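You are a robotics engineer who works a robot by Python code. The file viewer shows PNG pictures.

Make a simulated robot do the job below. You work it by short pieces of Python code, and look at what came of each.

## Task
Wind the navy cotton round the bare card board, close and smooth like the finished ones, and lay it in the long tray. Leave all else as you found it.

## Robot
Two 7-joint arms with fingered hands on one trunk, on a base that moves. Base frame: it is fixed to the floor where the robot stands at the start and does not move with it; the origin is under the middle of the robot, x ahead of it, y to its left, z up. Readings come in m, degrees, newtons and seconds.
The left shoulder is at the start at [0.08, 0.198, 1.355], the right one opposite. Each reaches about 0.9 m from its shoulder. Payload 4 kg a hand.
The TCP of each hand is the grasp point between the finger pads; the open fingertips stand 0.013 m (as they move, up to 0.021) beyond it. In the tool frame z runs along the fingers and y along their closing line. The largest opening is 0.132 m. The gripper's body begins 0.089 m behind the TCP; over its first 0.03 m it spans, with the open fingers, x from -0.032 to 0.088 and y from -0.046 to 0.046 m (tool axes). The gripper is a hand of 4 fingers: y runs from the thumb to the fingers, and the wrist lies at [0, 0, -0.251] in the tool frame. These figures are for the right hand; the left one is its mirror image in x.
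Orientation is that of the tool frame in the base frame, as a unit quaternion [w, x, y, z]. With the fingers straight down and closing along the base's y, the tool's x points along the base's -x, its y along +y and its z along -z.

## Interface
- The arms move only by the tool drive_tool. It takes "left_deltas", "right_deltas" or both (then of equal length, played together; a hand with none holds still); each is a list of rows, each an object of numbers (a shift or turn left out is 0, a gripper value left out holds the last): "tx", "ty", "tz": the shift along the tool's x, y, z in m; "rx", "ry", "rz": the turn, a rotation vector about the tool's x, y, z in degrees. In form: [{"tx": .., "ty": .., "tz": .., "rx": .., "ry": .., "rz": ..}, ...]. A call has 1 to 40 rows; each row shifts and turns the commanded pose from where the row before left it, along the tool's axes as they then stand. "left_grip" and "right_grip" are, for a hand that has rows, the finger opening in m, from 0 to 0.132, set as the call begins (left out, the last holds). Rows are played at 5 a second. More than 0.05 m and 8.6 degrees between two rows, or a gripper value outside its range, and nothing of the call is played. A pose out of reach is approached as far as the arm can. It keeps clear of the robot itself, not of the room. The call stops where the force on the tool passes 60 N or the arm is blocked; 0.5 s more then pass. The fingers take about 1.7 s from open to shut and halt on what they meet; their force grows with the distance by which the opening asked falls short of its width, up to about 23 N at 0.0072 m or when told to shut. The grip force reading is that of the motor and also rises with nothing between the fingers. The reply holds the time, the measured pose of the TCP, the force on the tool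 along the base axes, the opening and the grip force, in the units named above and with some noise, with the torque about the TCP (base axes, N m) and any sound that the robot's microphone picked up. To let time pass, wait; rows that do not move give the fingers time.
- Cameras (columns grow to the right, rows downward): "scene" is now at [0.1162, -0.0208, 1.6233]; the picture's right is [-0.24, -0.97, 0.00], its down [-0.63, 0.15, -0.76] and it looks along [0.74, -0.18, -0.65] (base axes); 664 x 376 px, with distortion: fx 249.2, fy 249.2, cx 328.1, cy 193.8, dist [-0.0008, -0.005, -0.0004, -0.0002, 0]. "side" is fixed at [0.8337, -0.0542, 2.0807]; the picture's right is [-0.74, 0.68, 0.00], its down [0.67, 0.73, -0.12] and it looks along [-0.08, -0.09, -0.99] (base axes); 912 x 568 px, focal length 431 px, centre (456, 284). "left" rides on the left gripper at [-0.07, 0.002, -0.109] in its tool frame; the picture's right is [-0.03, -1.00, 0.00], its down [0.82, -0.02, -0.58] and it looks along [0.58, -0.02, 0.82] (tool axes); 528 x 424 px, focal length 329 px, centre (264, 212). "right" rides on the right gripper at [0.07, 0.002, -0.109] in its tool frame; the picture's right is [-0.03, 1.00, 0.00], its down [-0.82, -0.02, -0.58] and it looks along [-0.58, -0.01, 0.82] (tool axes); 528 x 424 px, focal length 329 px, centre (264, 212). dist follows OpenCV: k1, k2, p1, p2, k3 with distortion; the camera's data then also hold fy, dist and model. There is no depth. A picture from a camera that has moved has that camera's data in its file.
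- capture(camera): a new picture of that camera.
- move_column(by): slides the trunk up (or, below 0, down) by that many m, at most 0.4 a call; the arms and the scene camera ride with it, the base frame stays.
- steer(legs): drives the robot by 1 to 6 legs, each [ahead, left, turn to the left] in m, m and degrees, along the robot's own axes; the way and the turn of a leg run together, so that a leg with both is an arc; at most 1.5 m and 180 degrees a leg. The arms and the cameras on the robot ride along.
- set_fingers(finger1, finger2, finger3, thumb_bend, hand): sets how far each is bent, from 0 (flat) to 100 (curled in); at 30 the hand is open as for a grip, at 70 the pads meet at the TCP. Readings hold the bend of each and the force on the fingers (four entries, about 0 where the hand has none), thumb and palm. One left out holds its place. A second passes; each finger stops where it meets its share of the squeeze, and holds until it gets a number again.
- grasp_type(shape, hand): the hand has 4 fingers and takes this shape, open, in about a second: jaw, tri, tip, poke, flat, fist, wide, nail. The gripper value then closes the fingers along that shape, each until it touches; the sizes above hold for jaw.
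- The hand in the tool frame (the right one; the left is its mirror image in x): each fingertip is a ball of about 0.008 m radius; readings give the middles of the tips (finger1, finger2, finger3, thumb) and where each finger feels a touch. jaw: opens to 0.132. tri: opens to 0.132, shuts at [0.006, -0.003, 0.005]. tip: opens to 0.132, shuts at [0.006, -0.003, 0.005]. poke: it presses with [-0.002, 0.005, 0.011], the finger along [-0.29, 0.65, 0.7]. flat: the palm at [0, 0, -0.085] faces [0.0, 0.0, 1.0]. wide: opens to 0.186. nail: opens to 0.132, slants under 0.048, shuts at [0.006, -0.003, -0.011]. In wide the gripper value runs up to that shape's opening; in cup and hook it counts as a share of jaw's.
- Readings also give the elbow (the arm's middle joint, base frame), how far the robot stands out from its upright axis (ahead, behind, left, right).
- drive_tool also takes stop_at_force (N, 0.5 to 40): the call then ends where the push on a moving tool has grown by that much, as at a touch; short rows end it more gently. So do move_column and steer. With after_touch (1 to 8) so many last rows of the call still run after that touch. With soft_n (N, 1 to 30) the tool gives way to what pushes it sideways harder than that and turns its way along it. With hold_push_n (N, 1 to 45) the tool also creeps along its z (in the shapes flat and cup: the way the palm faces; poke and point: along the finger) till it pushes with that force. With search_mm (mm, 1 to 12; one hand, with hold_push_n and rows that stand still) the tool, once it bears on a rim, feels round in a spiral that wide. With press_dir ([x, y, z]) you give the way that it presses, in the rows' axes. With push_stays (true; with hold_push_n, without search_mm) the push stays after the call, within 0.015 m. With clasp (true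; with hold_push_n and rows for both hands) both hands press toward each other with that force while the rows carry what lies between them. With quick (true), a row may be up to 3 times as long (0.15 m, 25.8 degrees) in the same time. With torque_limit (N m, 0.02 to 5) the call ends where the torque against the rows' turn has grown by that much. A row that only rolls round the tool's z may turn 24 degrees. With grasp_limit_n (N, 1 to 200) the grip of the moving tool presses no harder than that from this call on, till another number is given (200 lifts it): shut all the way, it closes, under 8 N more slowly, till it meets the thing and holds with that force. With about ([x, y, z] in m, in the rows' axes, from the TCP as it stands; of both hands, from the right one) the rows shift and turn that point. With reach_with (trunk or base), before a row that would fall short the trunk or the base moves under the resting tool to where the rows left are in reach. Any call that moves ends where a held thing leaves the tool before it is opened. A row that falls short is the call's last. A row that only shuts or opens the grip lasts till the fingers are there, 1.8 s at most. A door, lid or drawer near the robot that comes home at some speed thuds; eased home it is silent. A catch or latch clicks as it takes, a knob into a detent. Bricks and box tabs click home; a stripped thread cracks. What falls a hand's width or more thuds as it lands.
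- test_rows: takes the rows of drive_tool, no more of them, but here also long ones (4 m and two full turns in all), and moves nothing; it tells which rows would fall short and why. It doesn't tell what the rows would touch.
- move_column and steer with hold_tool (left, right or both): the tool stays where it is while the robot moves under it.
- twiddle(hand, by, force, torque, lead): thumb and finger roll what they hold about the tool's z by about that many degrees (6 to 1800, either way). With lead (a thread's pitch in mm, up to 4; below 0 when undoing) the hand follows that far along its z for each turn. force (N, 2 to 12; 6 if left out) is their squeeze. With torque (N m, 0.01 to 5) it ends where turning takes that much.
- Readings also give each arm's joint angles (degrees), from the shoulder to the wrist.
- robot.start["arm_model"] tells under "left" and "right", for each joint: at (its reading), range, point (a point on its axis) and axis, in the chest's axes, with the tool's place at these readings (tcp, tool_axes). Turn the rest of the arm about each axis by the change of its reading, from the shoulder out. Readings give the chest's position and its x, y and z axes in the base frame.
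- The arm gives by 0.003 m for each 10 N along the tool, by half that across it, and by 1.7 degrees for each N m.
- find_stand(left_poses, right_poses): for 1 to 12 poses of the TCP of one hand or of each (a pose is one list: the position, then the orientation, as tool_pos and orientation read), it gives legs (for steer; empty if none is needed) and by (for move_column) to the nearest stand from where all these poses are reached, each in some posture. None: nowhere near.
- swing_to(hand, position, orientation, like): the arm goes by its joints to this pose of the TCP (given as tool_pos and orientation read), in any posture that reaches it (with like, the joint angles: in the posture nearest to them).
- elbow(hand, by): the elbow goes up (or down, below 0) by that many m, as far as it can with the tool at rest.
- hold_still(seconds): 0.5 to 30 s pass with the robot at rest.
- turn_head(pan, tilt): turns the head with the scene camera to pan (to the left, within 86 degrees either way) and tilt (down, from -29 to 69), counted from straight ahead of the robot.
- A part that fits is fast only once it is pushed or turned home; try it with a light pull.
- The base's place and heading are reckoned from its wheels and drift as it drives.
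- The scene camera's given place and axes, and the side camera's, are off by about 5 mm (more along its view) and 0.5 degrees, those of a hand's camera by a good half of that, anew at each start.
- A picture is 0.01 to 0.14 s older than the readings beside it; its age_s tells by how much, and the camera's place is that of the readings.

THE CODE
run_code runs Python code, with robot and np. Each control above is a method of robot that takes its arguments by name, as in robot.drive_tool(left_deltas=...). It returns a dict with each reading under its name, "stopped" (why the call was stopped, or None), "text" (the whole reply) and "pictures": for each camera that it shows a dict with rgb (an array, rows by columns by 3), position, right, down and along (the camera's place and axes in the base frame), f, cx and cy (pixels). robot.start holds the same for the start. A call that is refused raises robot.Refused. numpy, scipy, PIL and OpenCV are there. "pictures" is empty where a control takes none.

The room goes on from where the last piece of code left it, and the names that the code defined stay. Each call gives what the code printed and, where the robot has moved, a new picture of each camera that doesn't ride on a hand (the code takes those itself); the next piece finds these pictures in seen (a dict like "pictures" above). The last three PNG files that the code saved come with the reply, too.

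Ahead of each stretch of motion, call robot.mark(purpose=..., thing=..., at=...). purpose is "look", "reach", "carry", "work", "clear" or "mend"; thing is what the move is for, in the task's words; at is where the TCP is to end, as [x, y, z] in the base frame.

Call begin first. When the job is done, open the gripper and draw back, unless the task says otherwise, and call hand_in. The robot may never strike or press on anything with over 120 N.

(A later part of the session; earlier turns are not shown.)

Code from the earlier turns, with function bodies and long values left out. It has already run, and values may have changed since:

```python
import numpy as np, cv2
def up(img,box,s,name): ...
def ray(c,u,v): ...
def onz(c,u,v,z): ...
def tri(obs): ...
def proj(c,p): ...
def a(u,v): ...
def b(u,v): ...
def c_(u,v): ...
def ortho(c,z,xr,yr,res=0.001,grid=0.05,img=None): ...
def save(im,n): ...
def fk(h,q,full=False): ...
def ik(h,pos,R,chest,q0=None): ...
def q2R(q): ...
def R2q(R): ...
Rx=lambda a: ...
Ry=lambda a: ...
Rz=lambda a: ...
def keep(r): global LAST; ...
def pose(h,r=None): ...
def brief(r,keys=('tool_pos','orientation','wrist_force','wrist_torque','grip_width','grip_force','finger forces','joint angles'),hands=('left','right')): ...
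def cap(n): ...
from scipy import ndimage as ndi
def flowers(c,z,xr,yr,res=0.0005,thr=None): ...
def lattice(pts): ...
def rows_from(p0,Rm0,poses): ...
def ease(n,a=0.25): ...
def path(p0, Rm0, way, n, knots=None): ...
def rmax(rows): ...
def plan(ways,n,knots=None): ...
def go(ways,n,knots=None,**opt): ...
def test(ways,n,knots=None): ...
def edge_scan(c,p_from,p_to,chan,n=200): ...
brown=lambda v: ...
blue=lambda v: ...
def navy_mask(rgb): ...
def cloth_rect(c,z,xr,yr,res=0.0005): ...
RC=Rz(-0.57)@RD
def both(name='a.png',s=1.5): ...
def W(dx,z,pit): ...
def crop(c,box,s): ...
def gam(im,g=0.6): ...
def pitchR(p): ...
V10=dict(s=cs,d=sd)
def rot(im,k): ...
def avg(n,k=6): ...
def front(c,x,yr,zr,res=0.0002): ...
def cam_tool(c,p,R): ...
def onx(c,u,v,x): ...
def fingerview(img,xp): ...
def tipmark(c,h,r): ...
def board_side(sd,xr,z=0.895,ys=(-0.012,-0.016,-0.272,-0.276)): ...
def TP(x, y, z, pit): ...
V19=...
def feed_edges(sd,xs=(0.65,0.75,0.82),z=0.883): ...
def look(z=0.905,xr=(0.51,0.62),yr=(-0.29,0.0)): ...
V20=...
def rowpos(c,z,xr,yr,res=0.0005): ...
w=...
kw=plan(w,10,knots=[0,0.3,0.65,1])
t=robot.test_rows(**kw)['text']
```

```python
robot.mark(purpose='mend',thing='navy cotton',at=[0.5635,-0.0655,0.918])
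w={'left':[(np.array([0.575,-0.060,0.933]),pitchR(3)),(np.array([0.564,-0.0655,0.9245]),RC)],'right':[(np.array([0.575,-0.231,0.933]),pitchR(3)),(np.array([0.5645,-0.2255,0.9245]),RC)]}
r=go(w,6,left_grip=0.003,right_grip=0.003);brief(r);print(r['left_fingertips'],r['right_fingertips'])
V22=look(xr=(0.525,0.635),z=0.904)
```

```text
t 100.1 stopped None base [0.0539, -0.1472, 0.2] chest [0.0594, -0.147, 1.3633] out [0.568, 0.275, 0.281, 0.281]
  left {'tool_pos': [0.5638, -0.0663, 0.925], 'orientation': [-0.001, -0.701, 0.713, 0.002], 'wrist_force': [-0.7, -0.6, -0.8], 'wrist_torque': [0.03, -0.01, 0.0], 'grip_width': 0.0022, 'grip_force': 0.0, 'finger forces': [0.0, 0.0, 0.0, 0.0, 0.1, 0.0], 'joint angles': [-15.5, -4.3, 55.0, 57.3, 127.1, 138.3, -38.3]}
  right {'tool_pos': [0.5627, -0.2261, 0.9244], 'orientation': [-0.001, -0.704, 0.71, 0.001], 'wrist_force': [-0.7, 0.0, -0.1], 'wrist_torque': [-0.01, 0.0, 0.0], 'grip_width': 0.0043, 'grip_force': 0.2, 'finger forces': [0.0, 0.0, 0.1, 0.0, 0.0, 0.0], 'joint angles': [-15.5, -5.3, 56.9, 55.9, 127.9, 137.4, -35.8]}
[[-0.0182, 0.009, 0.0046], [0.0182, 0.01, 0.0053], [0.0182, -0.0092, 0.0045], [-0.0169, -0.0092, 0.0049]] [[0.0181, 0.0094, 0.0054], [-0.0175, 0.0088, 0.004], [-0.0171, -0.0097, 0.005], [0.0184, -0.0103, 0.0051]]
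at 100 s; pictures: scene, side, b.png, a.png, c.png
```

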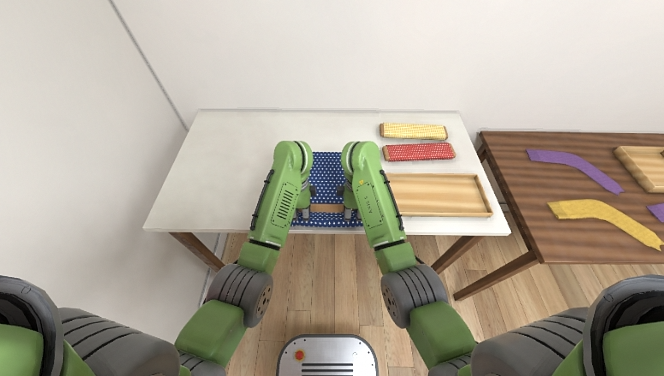

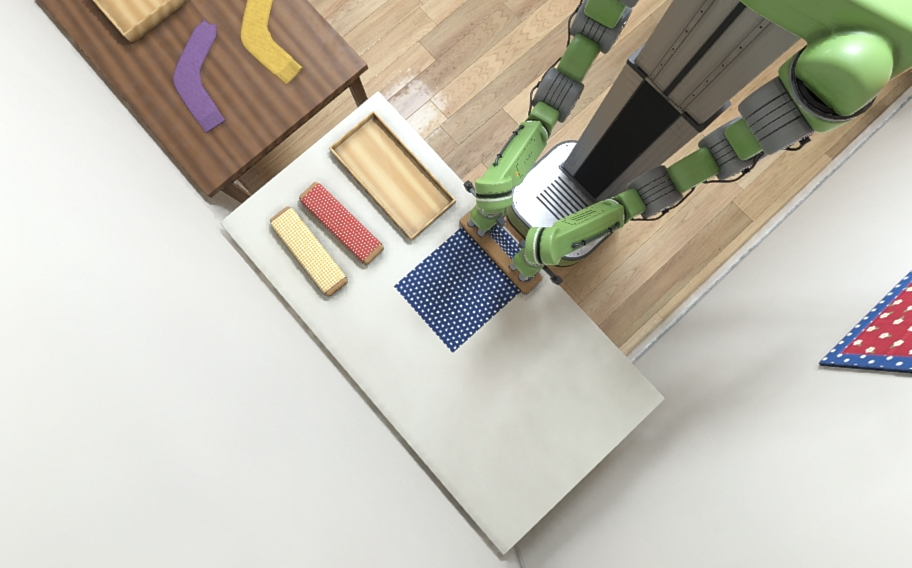

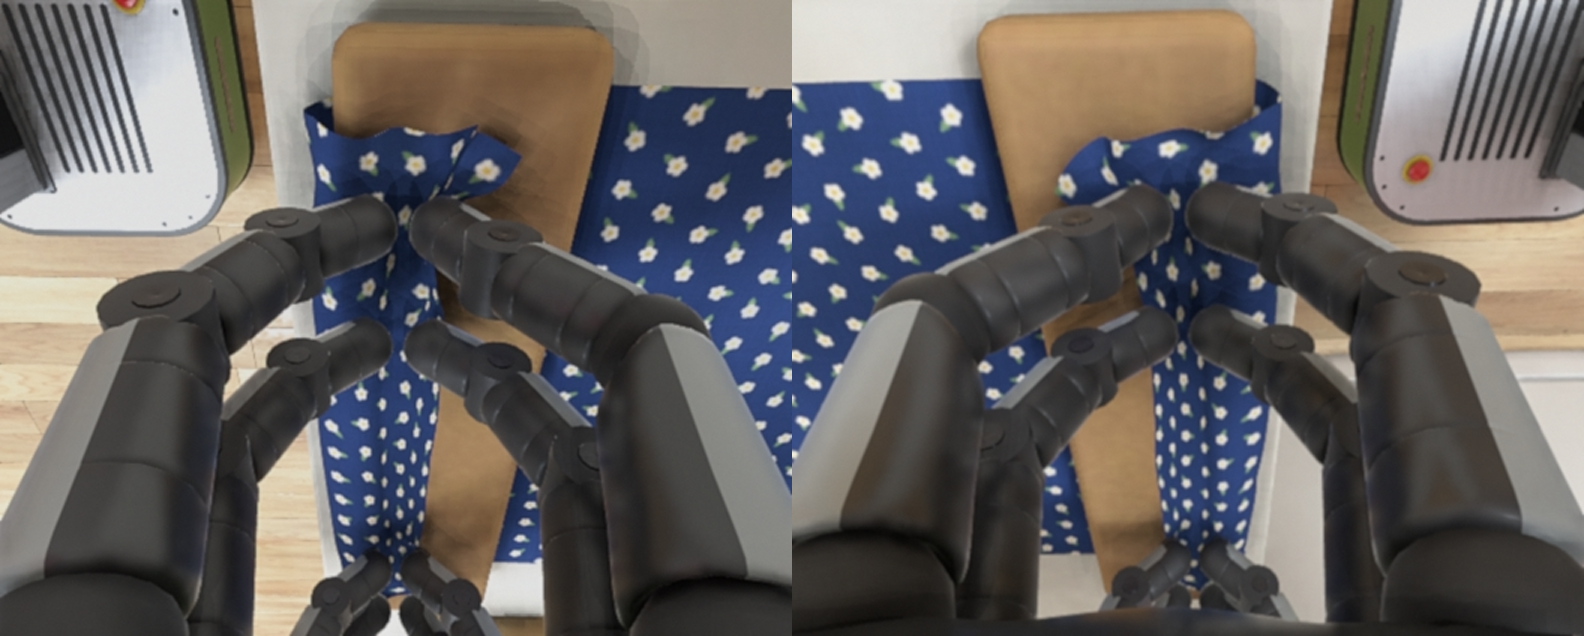

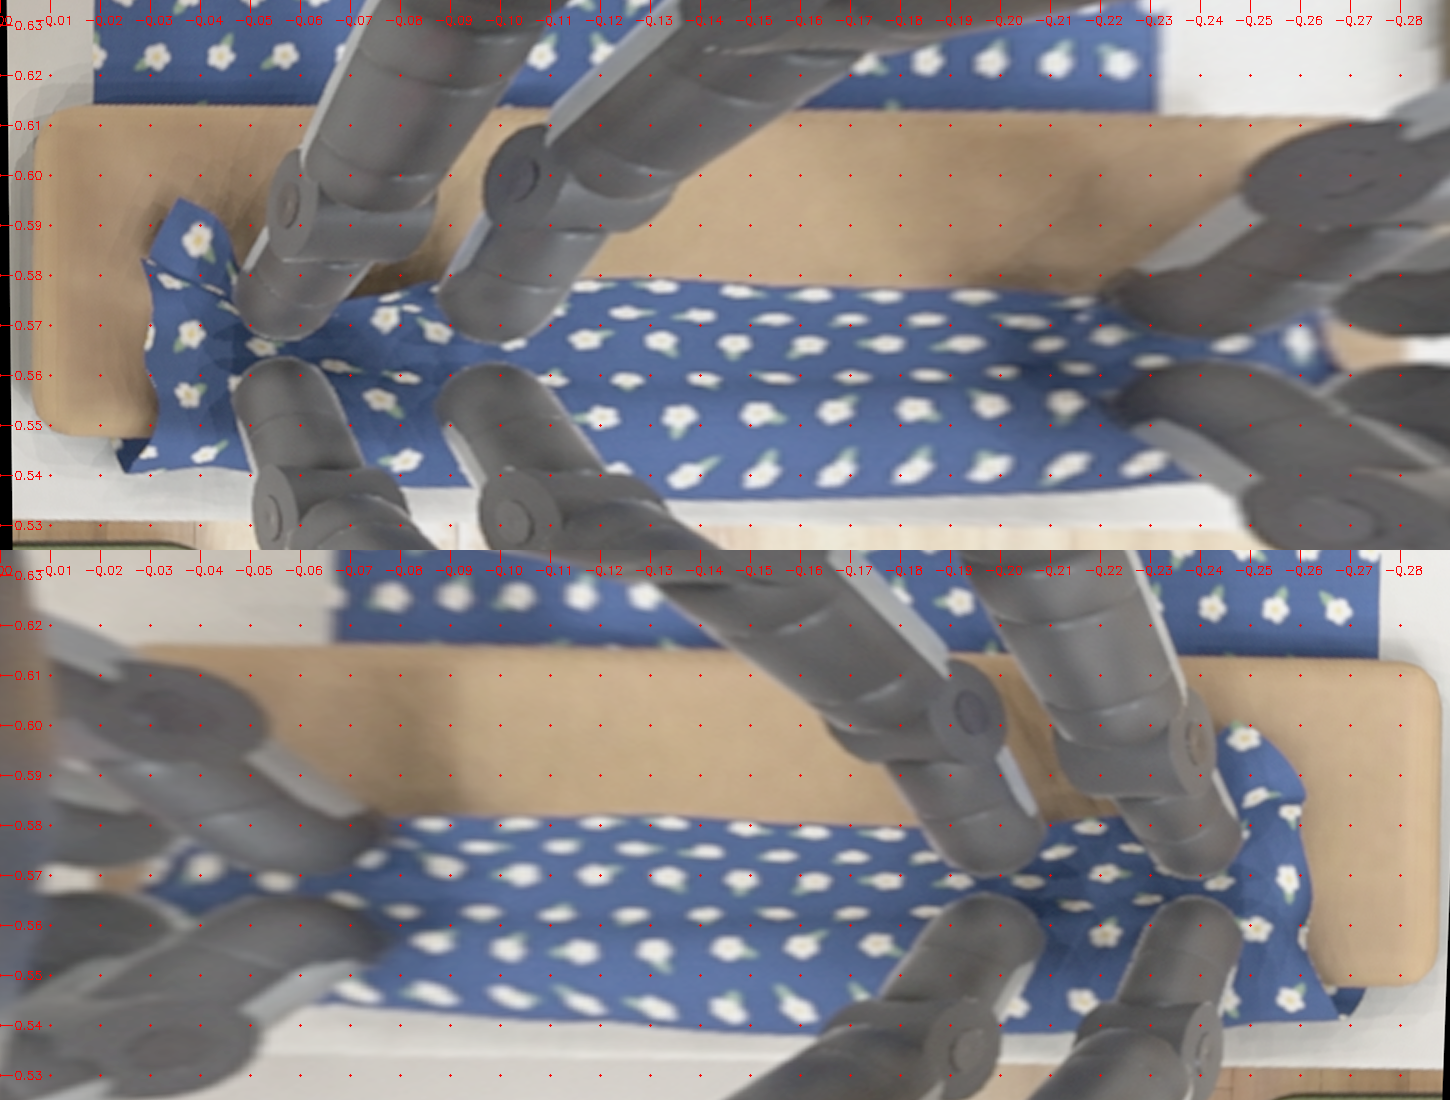

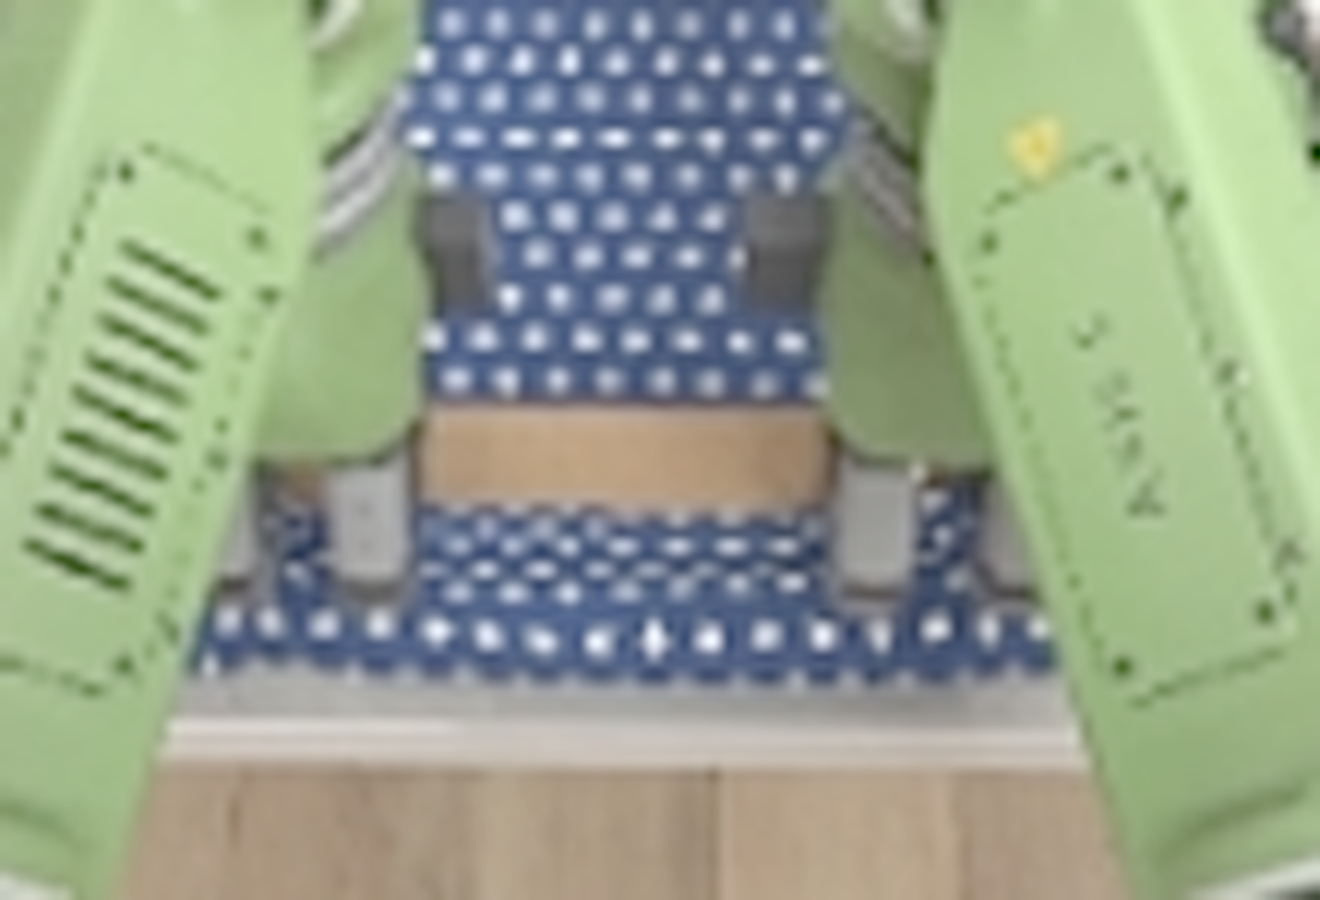

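```python
robot.mark(purpose='mend',thing='navy cotton',at=[0.584,-0.066,0.916])
r=keep(robot.drive_tool(left_deltas=[{'tz':0.004}]+[{}]*7,right_deltas=[{'tz':0.004,'ty':-0.002}]+[{}]*7,hold_push_n=8));brief(r)
V23=both('d.png')
rows=[{'ty':-0.0085},{'ty':-0.0075},{'ty':-0.003},{},{}]
r=keep(robot.drive_tool(left_deltas=rows,right_deltas=rows,hold_push_n=8,left_grip=0.035,right_grip=0.035));brief(r);print(r['left_fingertips'],r['right_fingertips'])
V24=look(xr=(0.525,0.635),z=0.904)
```

```text
t 102.2 stopped None base [0.0539, -0.1472, 0.2] chest [0.0569, -0.1466, 1.3636] out [0.567, 0.275, 0.281, 0.281]
  left {'tool_pos': [0.5642, -0.0664, 0.9169], 'orientation': [0.001, -0.702, 0.712, -0.001], 'wrist_force': [-1.1, 0.6, 8.1], 'wrist_torque': [-0.01, 0.0, 0.01], 'grip_width': 0.0032, 'grip_force': 0.1, 'finger forces': [0.0, 0.1, 0.0, 0.0, 0.1, 0.0], 'joint angles': [-15.4, -3.4, 52.9, 57.5, 128.7, 136.3, -36.9]}
  right {'tool_pos': [0.5655, -0.2244, 0.9171], 'orientation': [0.0, -0.704, 0.711, -0.001], 'wrist_force': [-0.5, -0.7, 7.5], 'wrist_torque': [-0.02, 0.01, -0.03], 'grip_width': 0.0023, 'grip_force': 0.0, 'finger forces': [0.0, 0.0, 0.0, 0.1, 0.0, 0.0], 'joint angles': [-15.5, -4.1, 54.6, 55.9, 129.3, 135.2, -34.3]}
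t 104.8 stopped None base [0.0539, -0.1472, 0.2] chest [0.0572, -0.1469, 1.3636] out [0.591, 0.275, 0.281, 0.281]
  left {'tool_pos': [0.5833, -0.0676, 0.9161], 'orientation': [0.003, -0.701, 0.713, 0.0], 'wrist_force': [-0.6, 1.3, -46.2], 'wrist_torque': [0.45, -1.76, -0.04], 'grip_width': 0.0314, 'grip_force': 0.1, 'finger forces': [0.0, 0.1, 0.1, 0.1, 0.1, 0.1], 'joint angles': [-15.0, 1.3, 49.9, 54.7, 130.0, 134.1, -35.9]}
  right {'tool_pos': [0.5844, -0.2248, 0.9144], 'orientation': [-0.001, -0.704, 0.71, 0.001], 'wrist_force': [0.2, 2.3, 15.2], 'wrist_torque': [-0.46, -0.56, 0.04], 'grip_width': 0.0255, 'grip_force': 0.0, 'finger forces': [0.0, 0.0, 0.0, 0.0, 3.5, 0.1], 'joint angles': [-14.8, 1.0, 51.3, 52.8, 130.9, 133.1, -33.5]}
  right_touch [None, None, None, [0.0177, -0.0152, 0.0114]]
[[-0.0177, 0.0197, 0.0033], [0.0183, 0.0199, 0.0041], [0.0178, -0.0199, 0.004], [-0.0172, -0.0211, 0.0043]] [[0.0187, 0.0101, -0.0006], [-0.0179, 0.0095, 0.0], [-0.0181, -0.0092, 0.0014], [0.0186, -0.0139, 0.0017]]
at 106 s; pictures: scene, side, b.png, a.png, c.png
```

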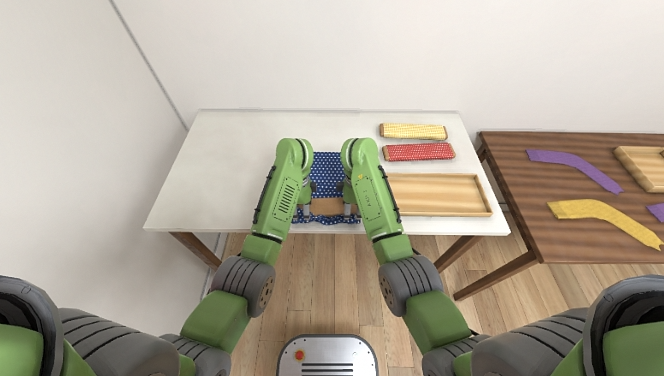

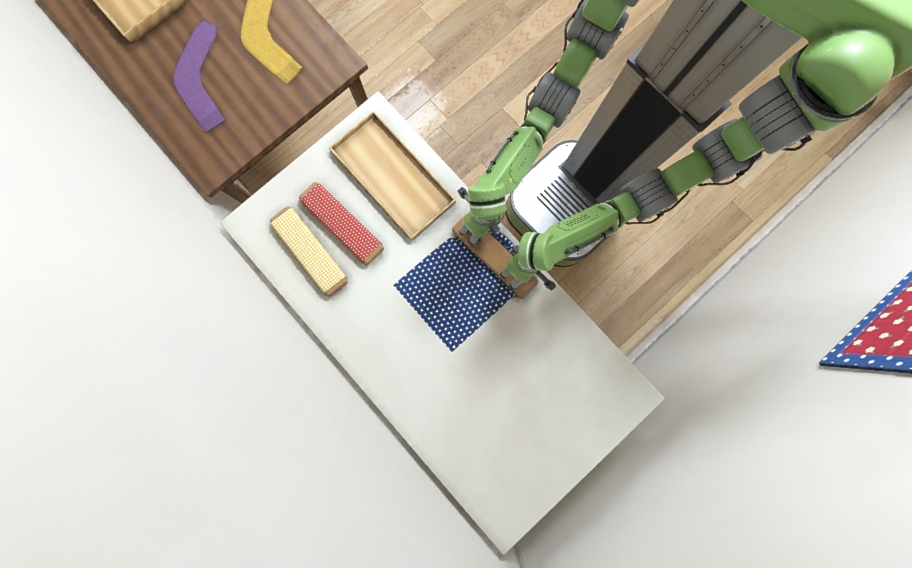

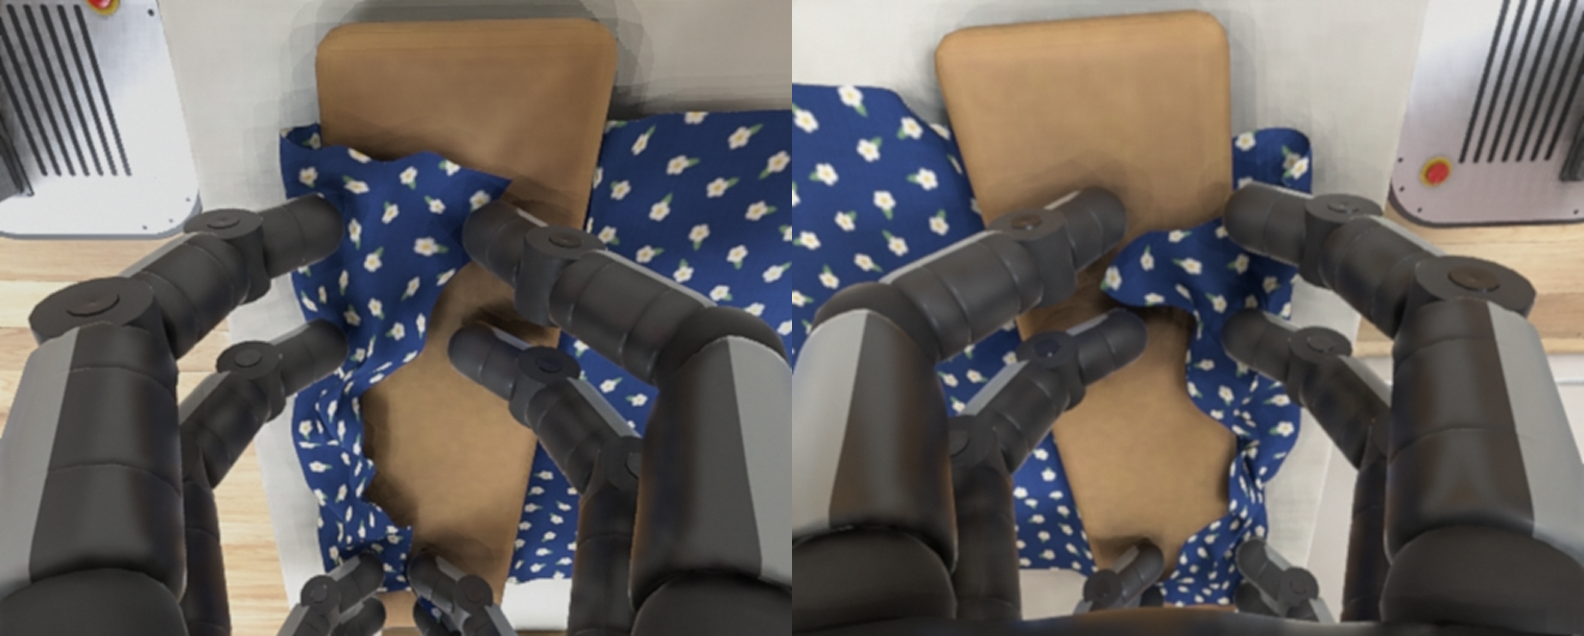

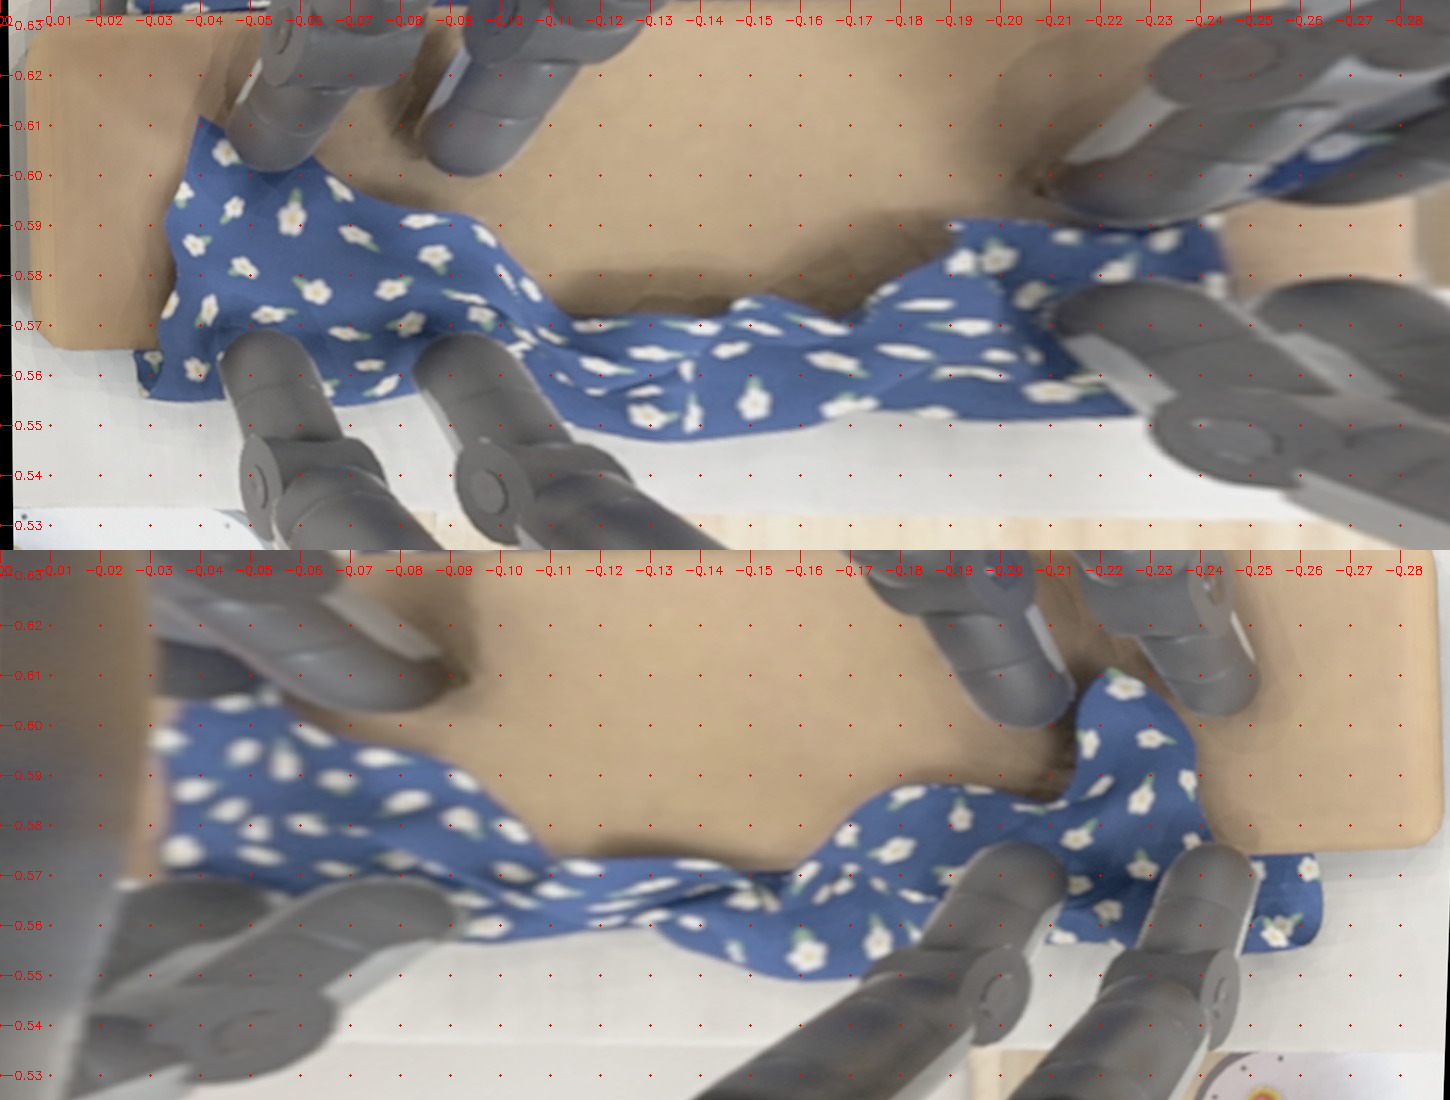

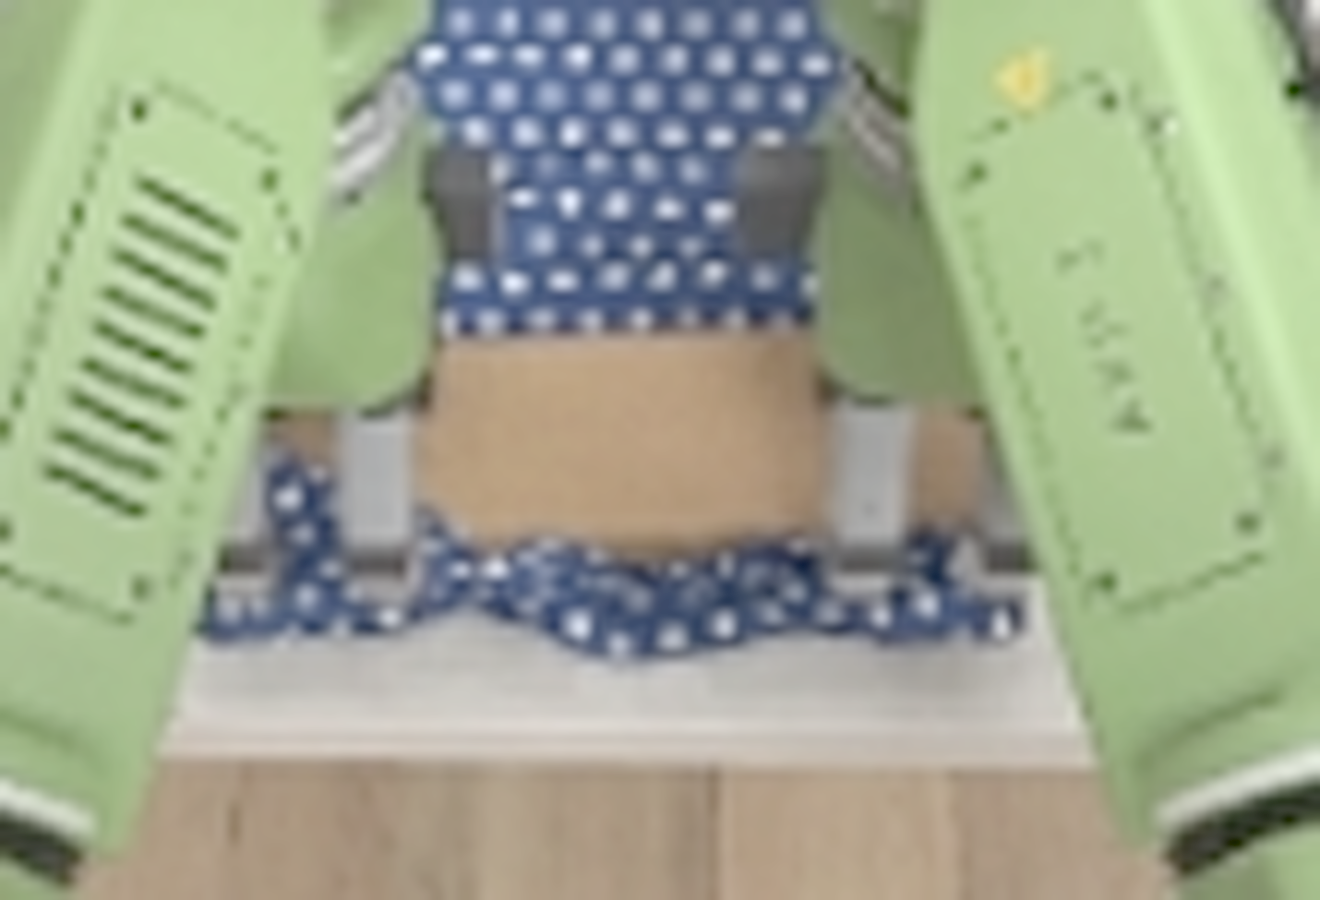

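```python
r=keep(robot.hold_still(seconds=0.5));print(r['text'])
V25=look(xr=(0.535,0.645),z=0.904)
save(np.hstack([gam(ortho(c,0.883,(0.50,0.92),(-0.32,0.02),res=0.0005,grid=0)) for c in (V25['d'],V25['s'])]),'c.png')
```

```text
time_s: 110.3
left_tool_pos: [0.5828, -0.0662, 0.9172]
left_orientation: [0.002, -0.701, 0.713, -0.004]
left_wrist_force: [1.9, -0.2, 8.9]
left_mean force: [1.03, -0.6, 9.75]
left_wrist_torque: [-0.17, -0.23, -0.01]
left_grip_width: 0.0353
left_grip_force: 0.1
left_shape: jaw
left_bend: [59.0, 59.0, 59.0, 59.0]
left_finger forces: [0.0, 0.1, 9.2, 0.1, 0.0, 0.1]
left_fingertips: [[-0.0178, 0.0259, 0.0043], [0.0177, 0.0261, 0.0043], [0.0183, -0.0263, 0.0049], [-0.019, -0.0266, 0.0056]]
left_touch: [-, -, [0.0169, -0.0245, 0.0142], -]
left_joint angles: [-14.8, 1.0, 50.0, 55.3, 130.5, 133.9, -35.8]
left_elbow: [0.2845, 0.0091, 1.1185]
right_tool_pos: [0.5855, -0.2252, 0.9175]
right_orientation: [0.005, -0.704, 0.71, -0.002]
right_wrist_force: [1.1, -0.1, 9.7]
right_mean force: [1.53, 0.32, 9.67]
right_wrist_torque: [0.16, -0.2, -0.01]
right_grip_width: 0.0342
right_grip_force: 0.0
right_shape: jaw
right_bend: [60.0, 59.0, 60.0, 60.0]
right_finger forces: [0.0, 0.0, 9.3, 0.2, 0.1, 0.0]
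right_fingertips: [[0.0186, 0.0251, 0.0053], [-0.0187, 0.0259, 0.0044], [-0.0179, -0.0252, 0.0049], [0.0183, -0.0252, 0.0049]]
right_touch: [-, -, [-0.017, -0.0236, 0.0148], -]
right_joint angles: [-14.7, 0.6, 51.5, 53.6, 131.2, 132.8, -33.4]
right_elbow: [0.2878, -0.3054, 1.1199]
trunk travel left (down, up): [-0.77, 0.07]
robot x, y, heading: [0.0539, -0.1472, 0.2]
stands out: [0.592, 0.275, 0.281, 0.281]
chest position: [0.0574, -0.1469, 1.3636]
chest axes: [[1.0, 0.0031, -0.0008], [-0.0031, 1.0, 0.0001], [0.0008, -0.0001, 1.0]]
head pan, tilt: [0.0, 54.9]
at 111 s; pictures: scene, side, b.png, a.png, c.png
```

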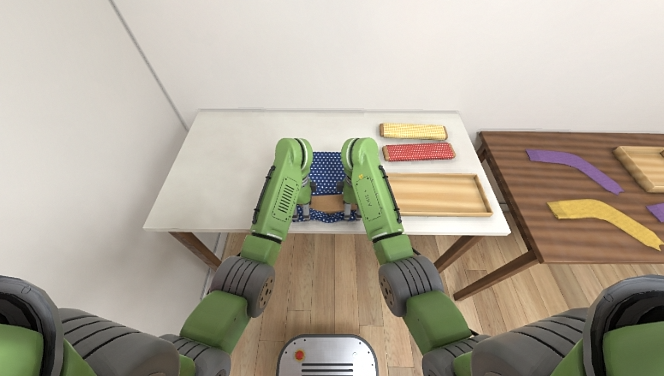

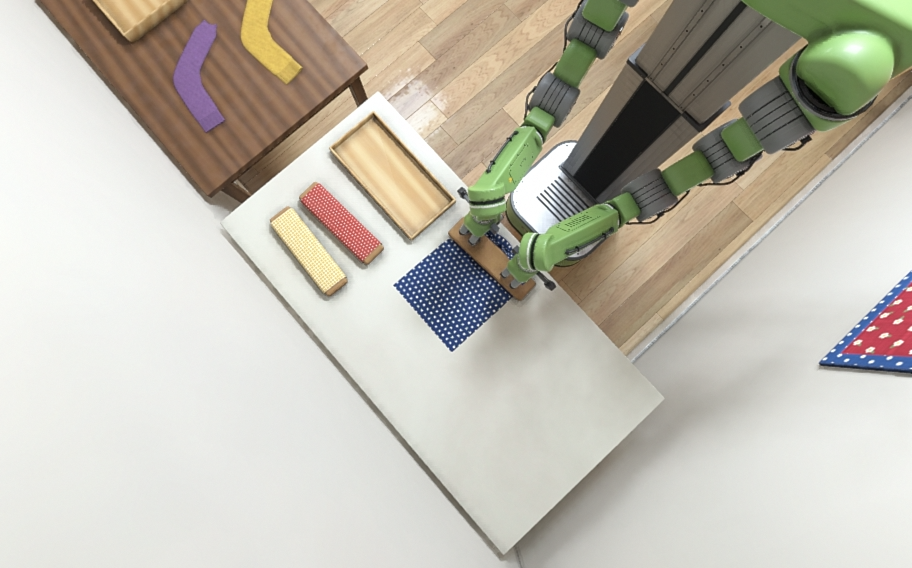

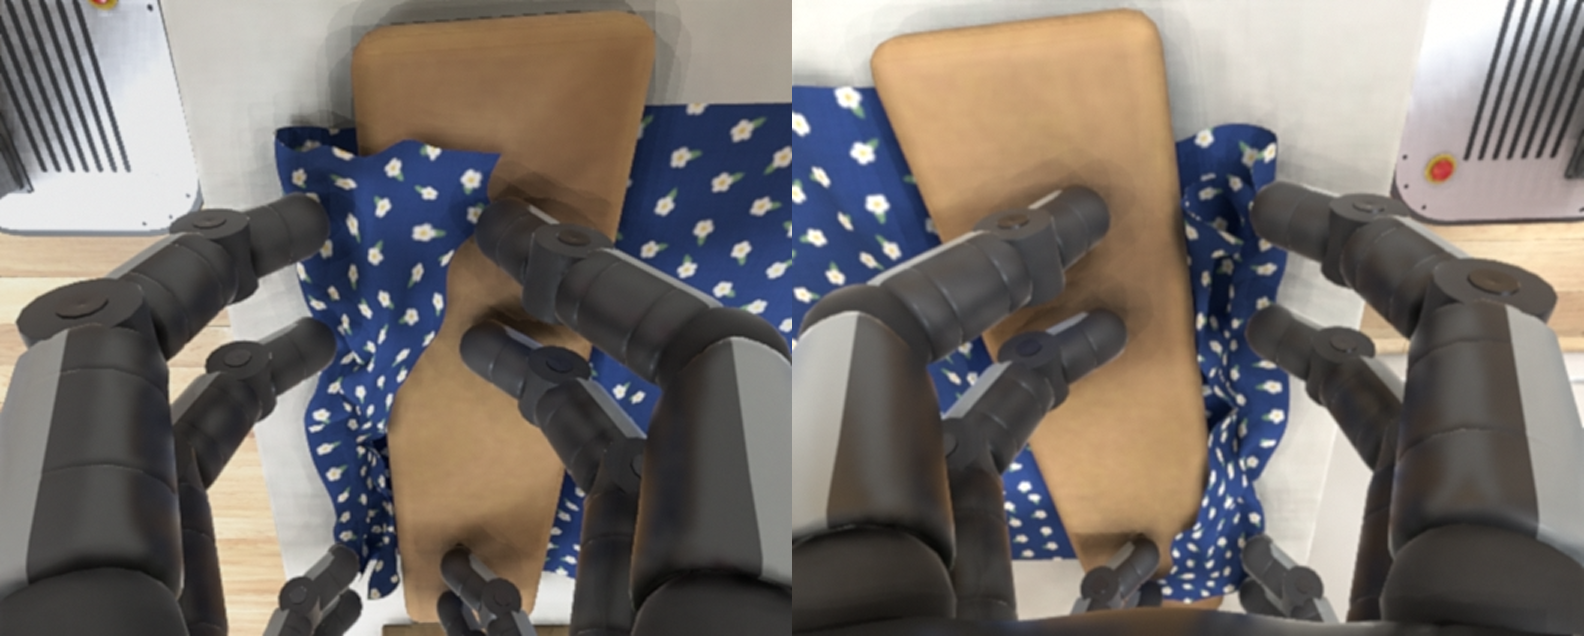

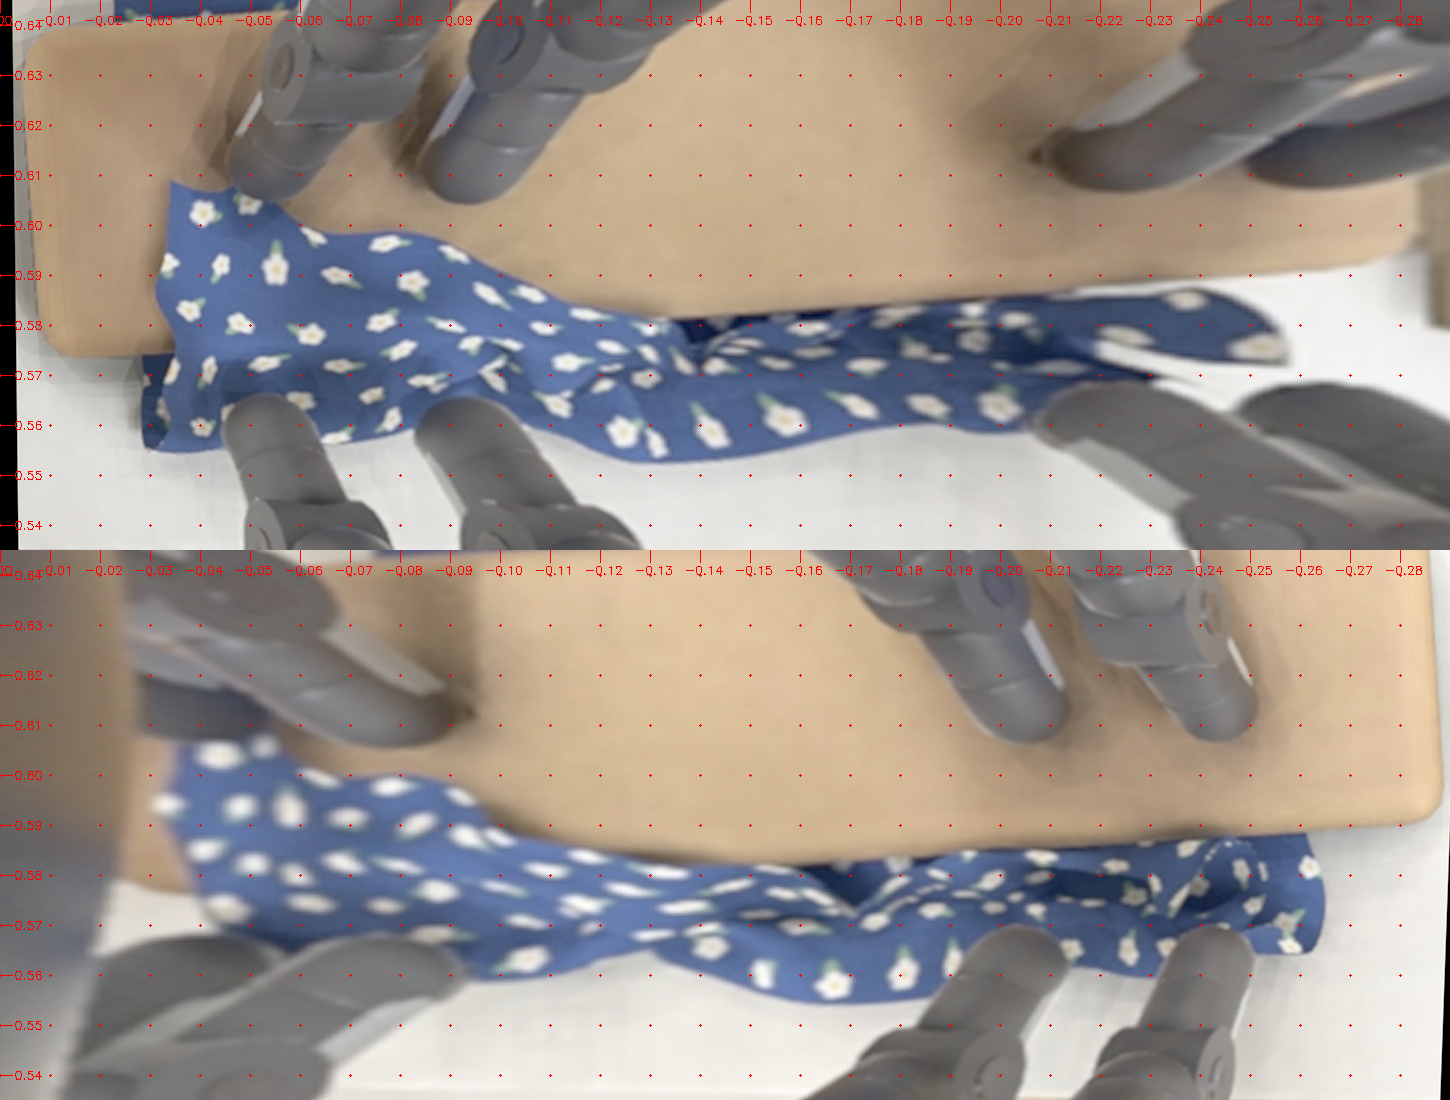

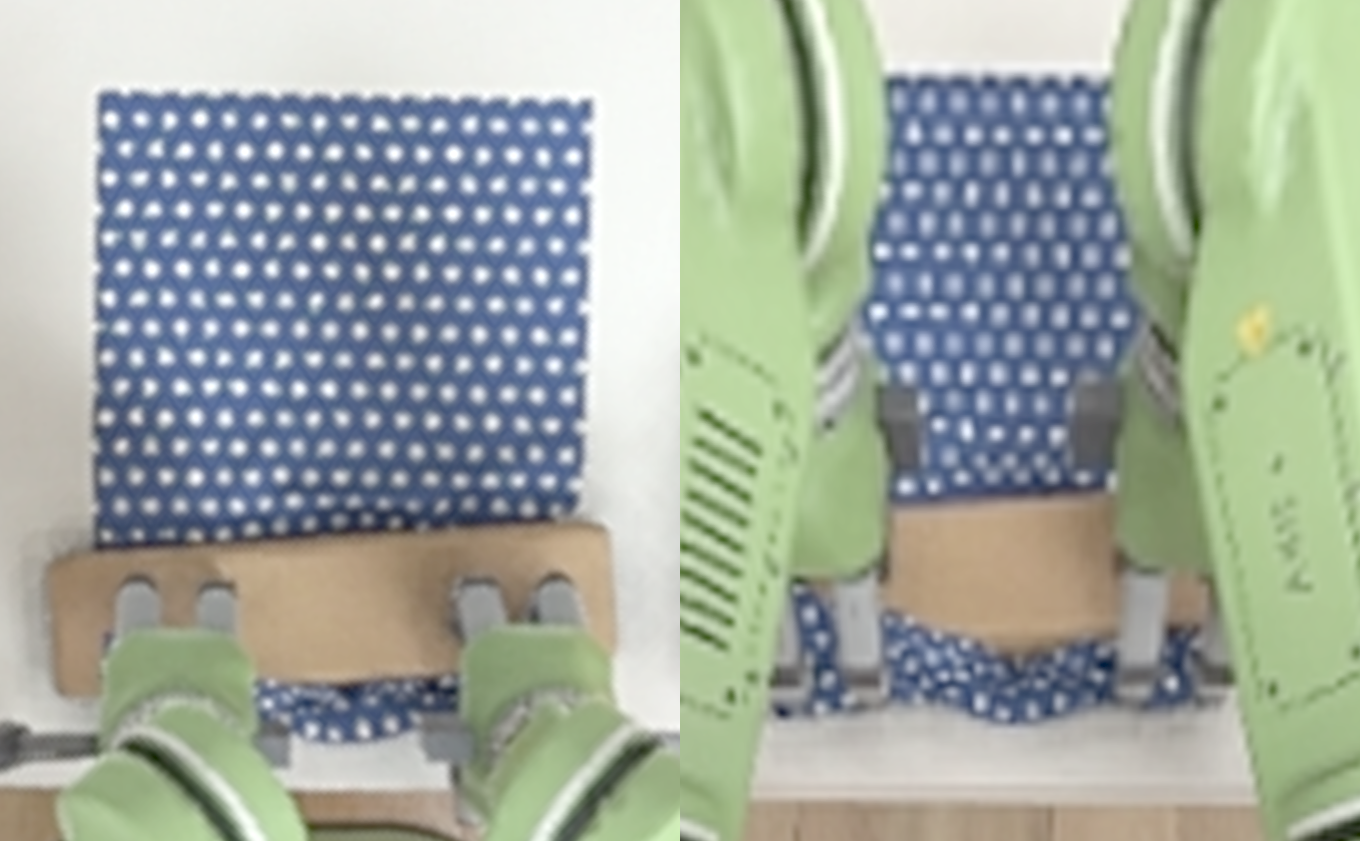

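```python
robot.mark(purpose='mend',thing='navy cotton',at=[0.58,-0.066,0.95])
pl,_=pose('left');pr,_=pose('right')
r=go({'left':[(pl+[0,0,0.03],RC)],'right':[(pr+[0,0,0.03],RC)]},4);brief(r)
V26=look(xr=(0.535,0.665),z=0.895)
save(np.hstack([gam(crop(V23['l'],(180,30,400,250),3),0.55),gam(crop(V23['r'],(130,20,350,240),3),0.55)]),'c.png')
```

```text
t 111.8 stopped None base [0.0539, -0.1472, 0.2] chest [0.0605, -0.1473, 1.363] out [0.592, 0.275, 0.281, 0.281]
  left {'tool_pos': [0.583, -0.0668, 0.9416], 'orientation': [-0.002, -0.704, 0.71, 0.006], 'wrist_force': [0.4, 0.1, -0.1], 'wrist_torque': [-0.01, -0.04, -0.01], 'grip_width': 0.0354, 'grip_force': 0.0, 'finger forces': [0.0, 0.0, 0.1, 0.1, 0.0, 0.0], 'joint angles': [-14.9, 0.7, 55.3, 52.7, 125.4, 140.7, -40.1]}
  right {'tool_pos': [0.5847, -0.2272, 0.9423], 'orientation': [-0.006, -0.704, 0.71, 0.001], 'wrist_force': [-0.7, 0.0, 0.2], 'wrist_torque': [0.02, 0.0, -0.02], 'grip_width': 0.035, 'grip_force': 0.1, 'finger forces': [0.0, 0.1, 0.0, 0.0, 0.0, 0.0], 'joint angles': [-14.9, 0.3, 56.9, 51.0, 126.1, 139.5, -38.0]}
at 112 s; pictures: scene, side, b.png, a.png, c.png
```

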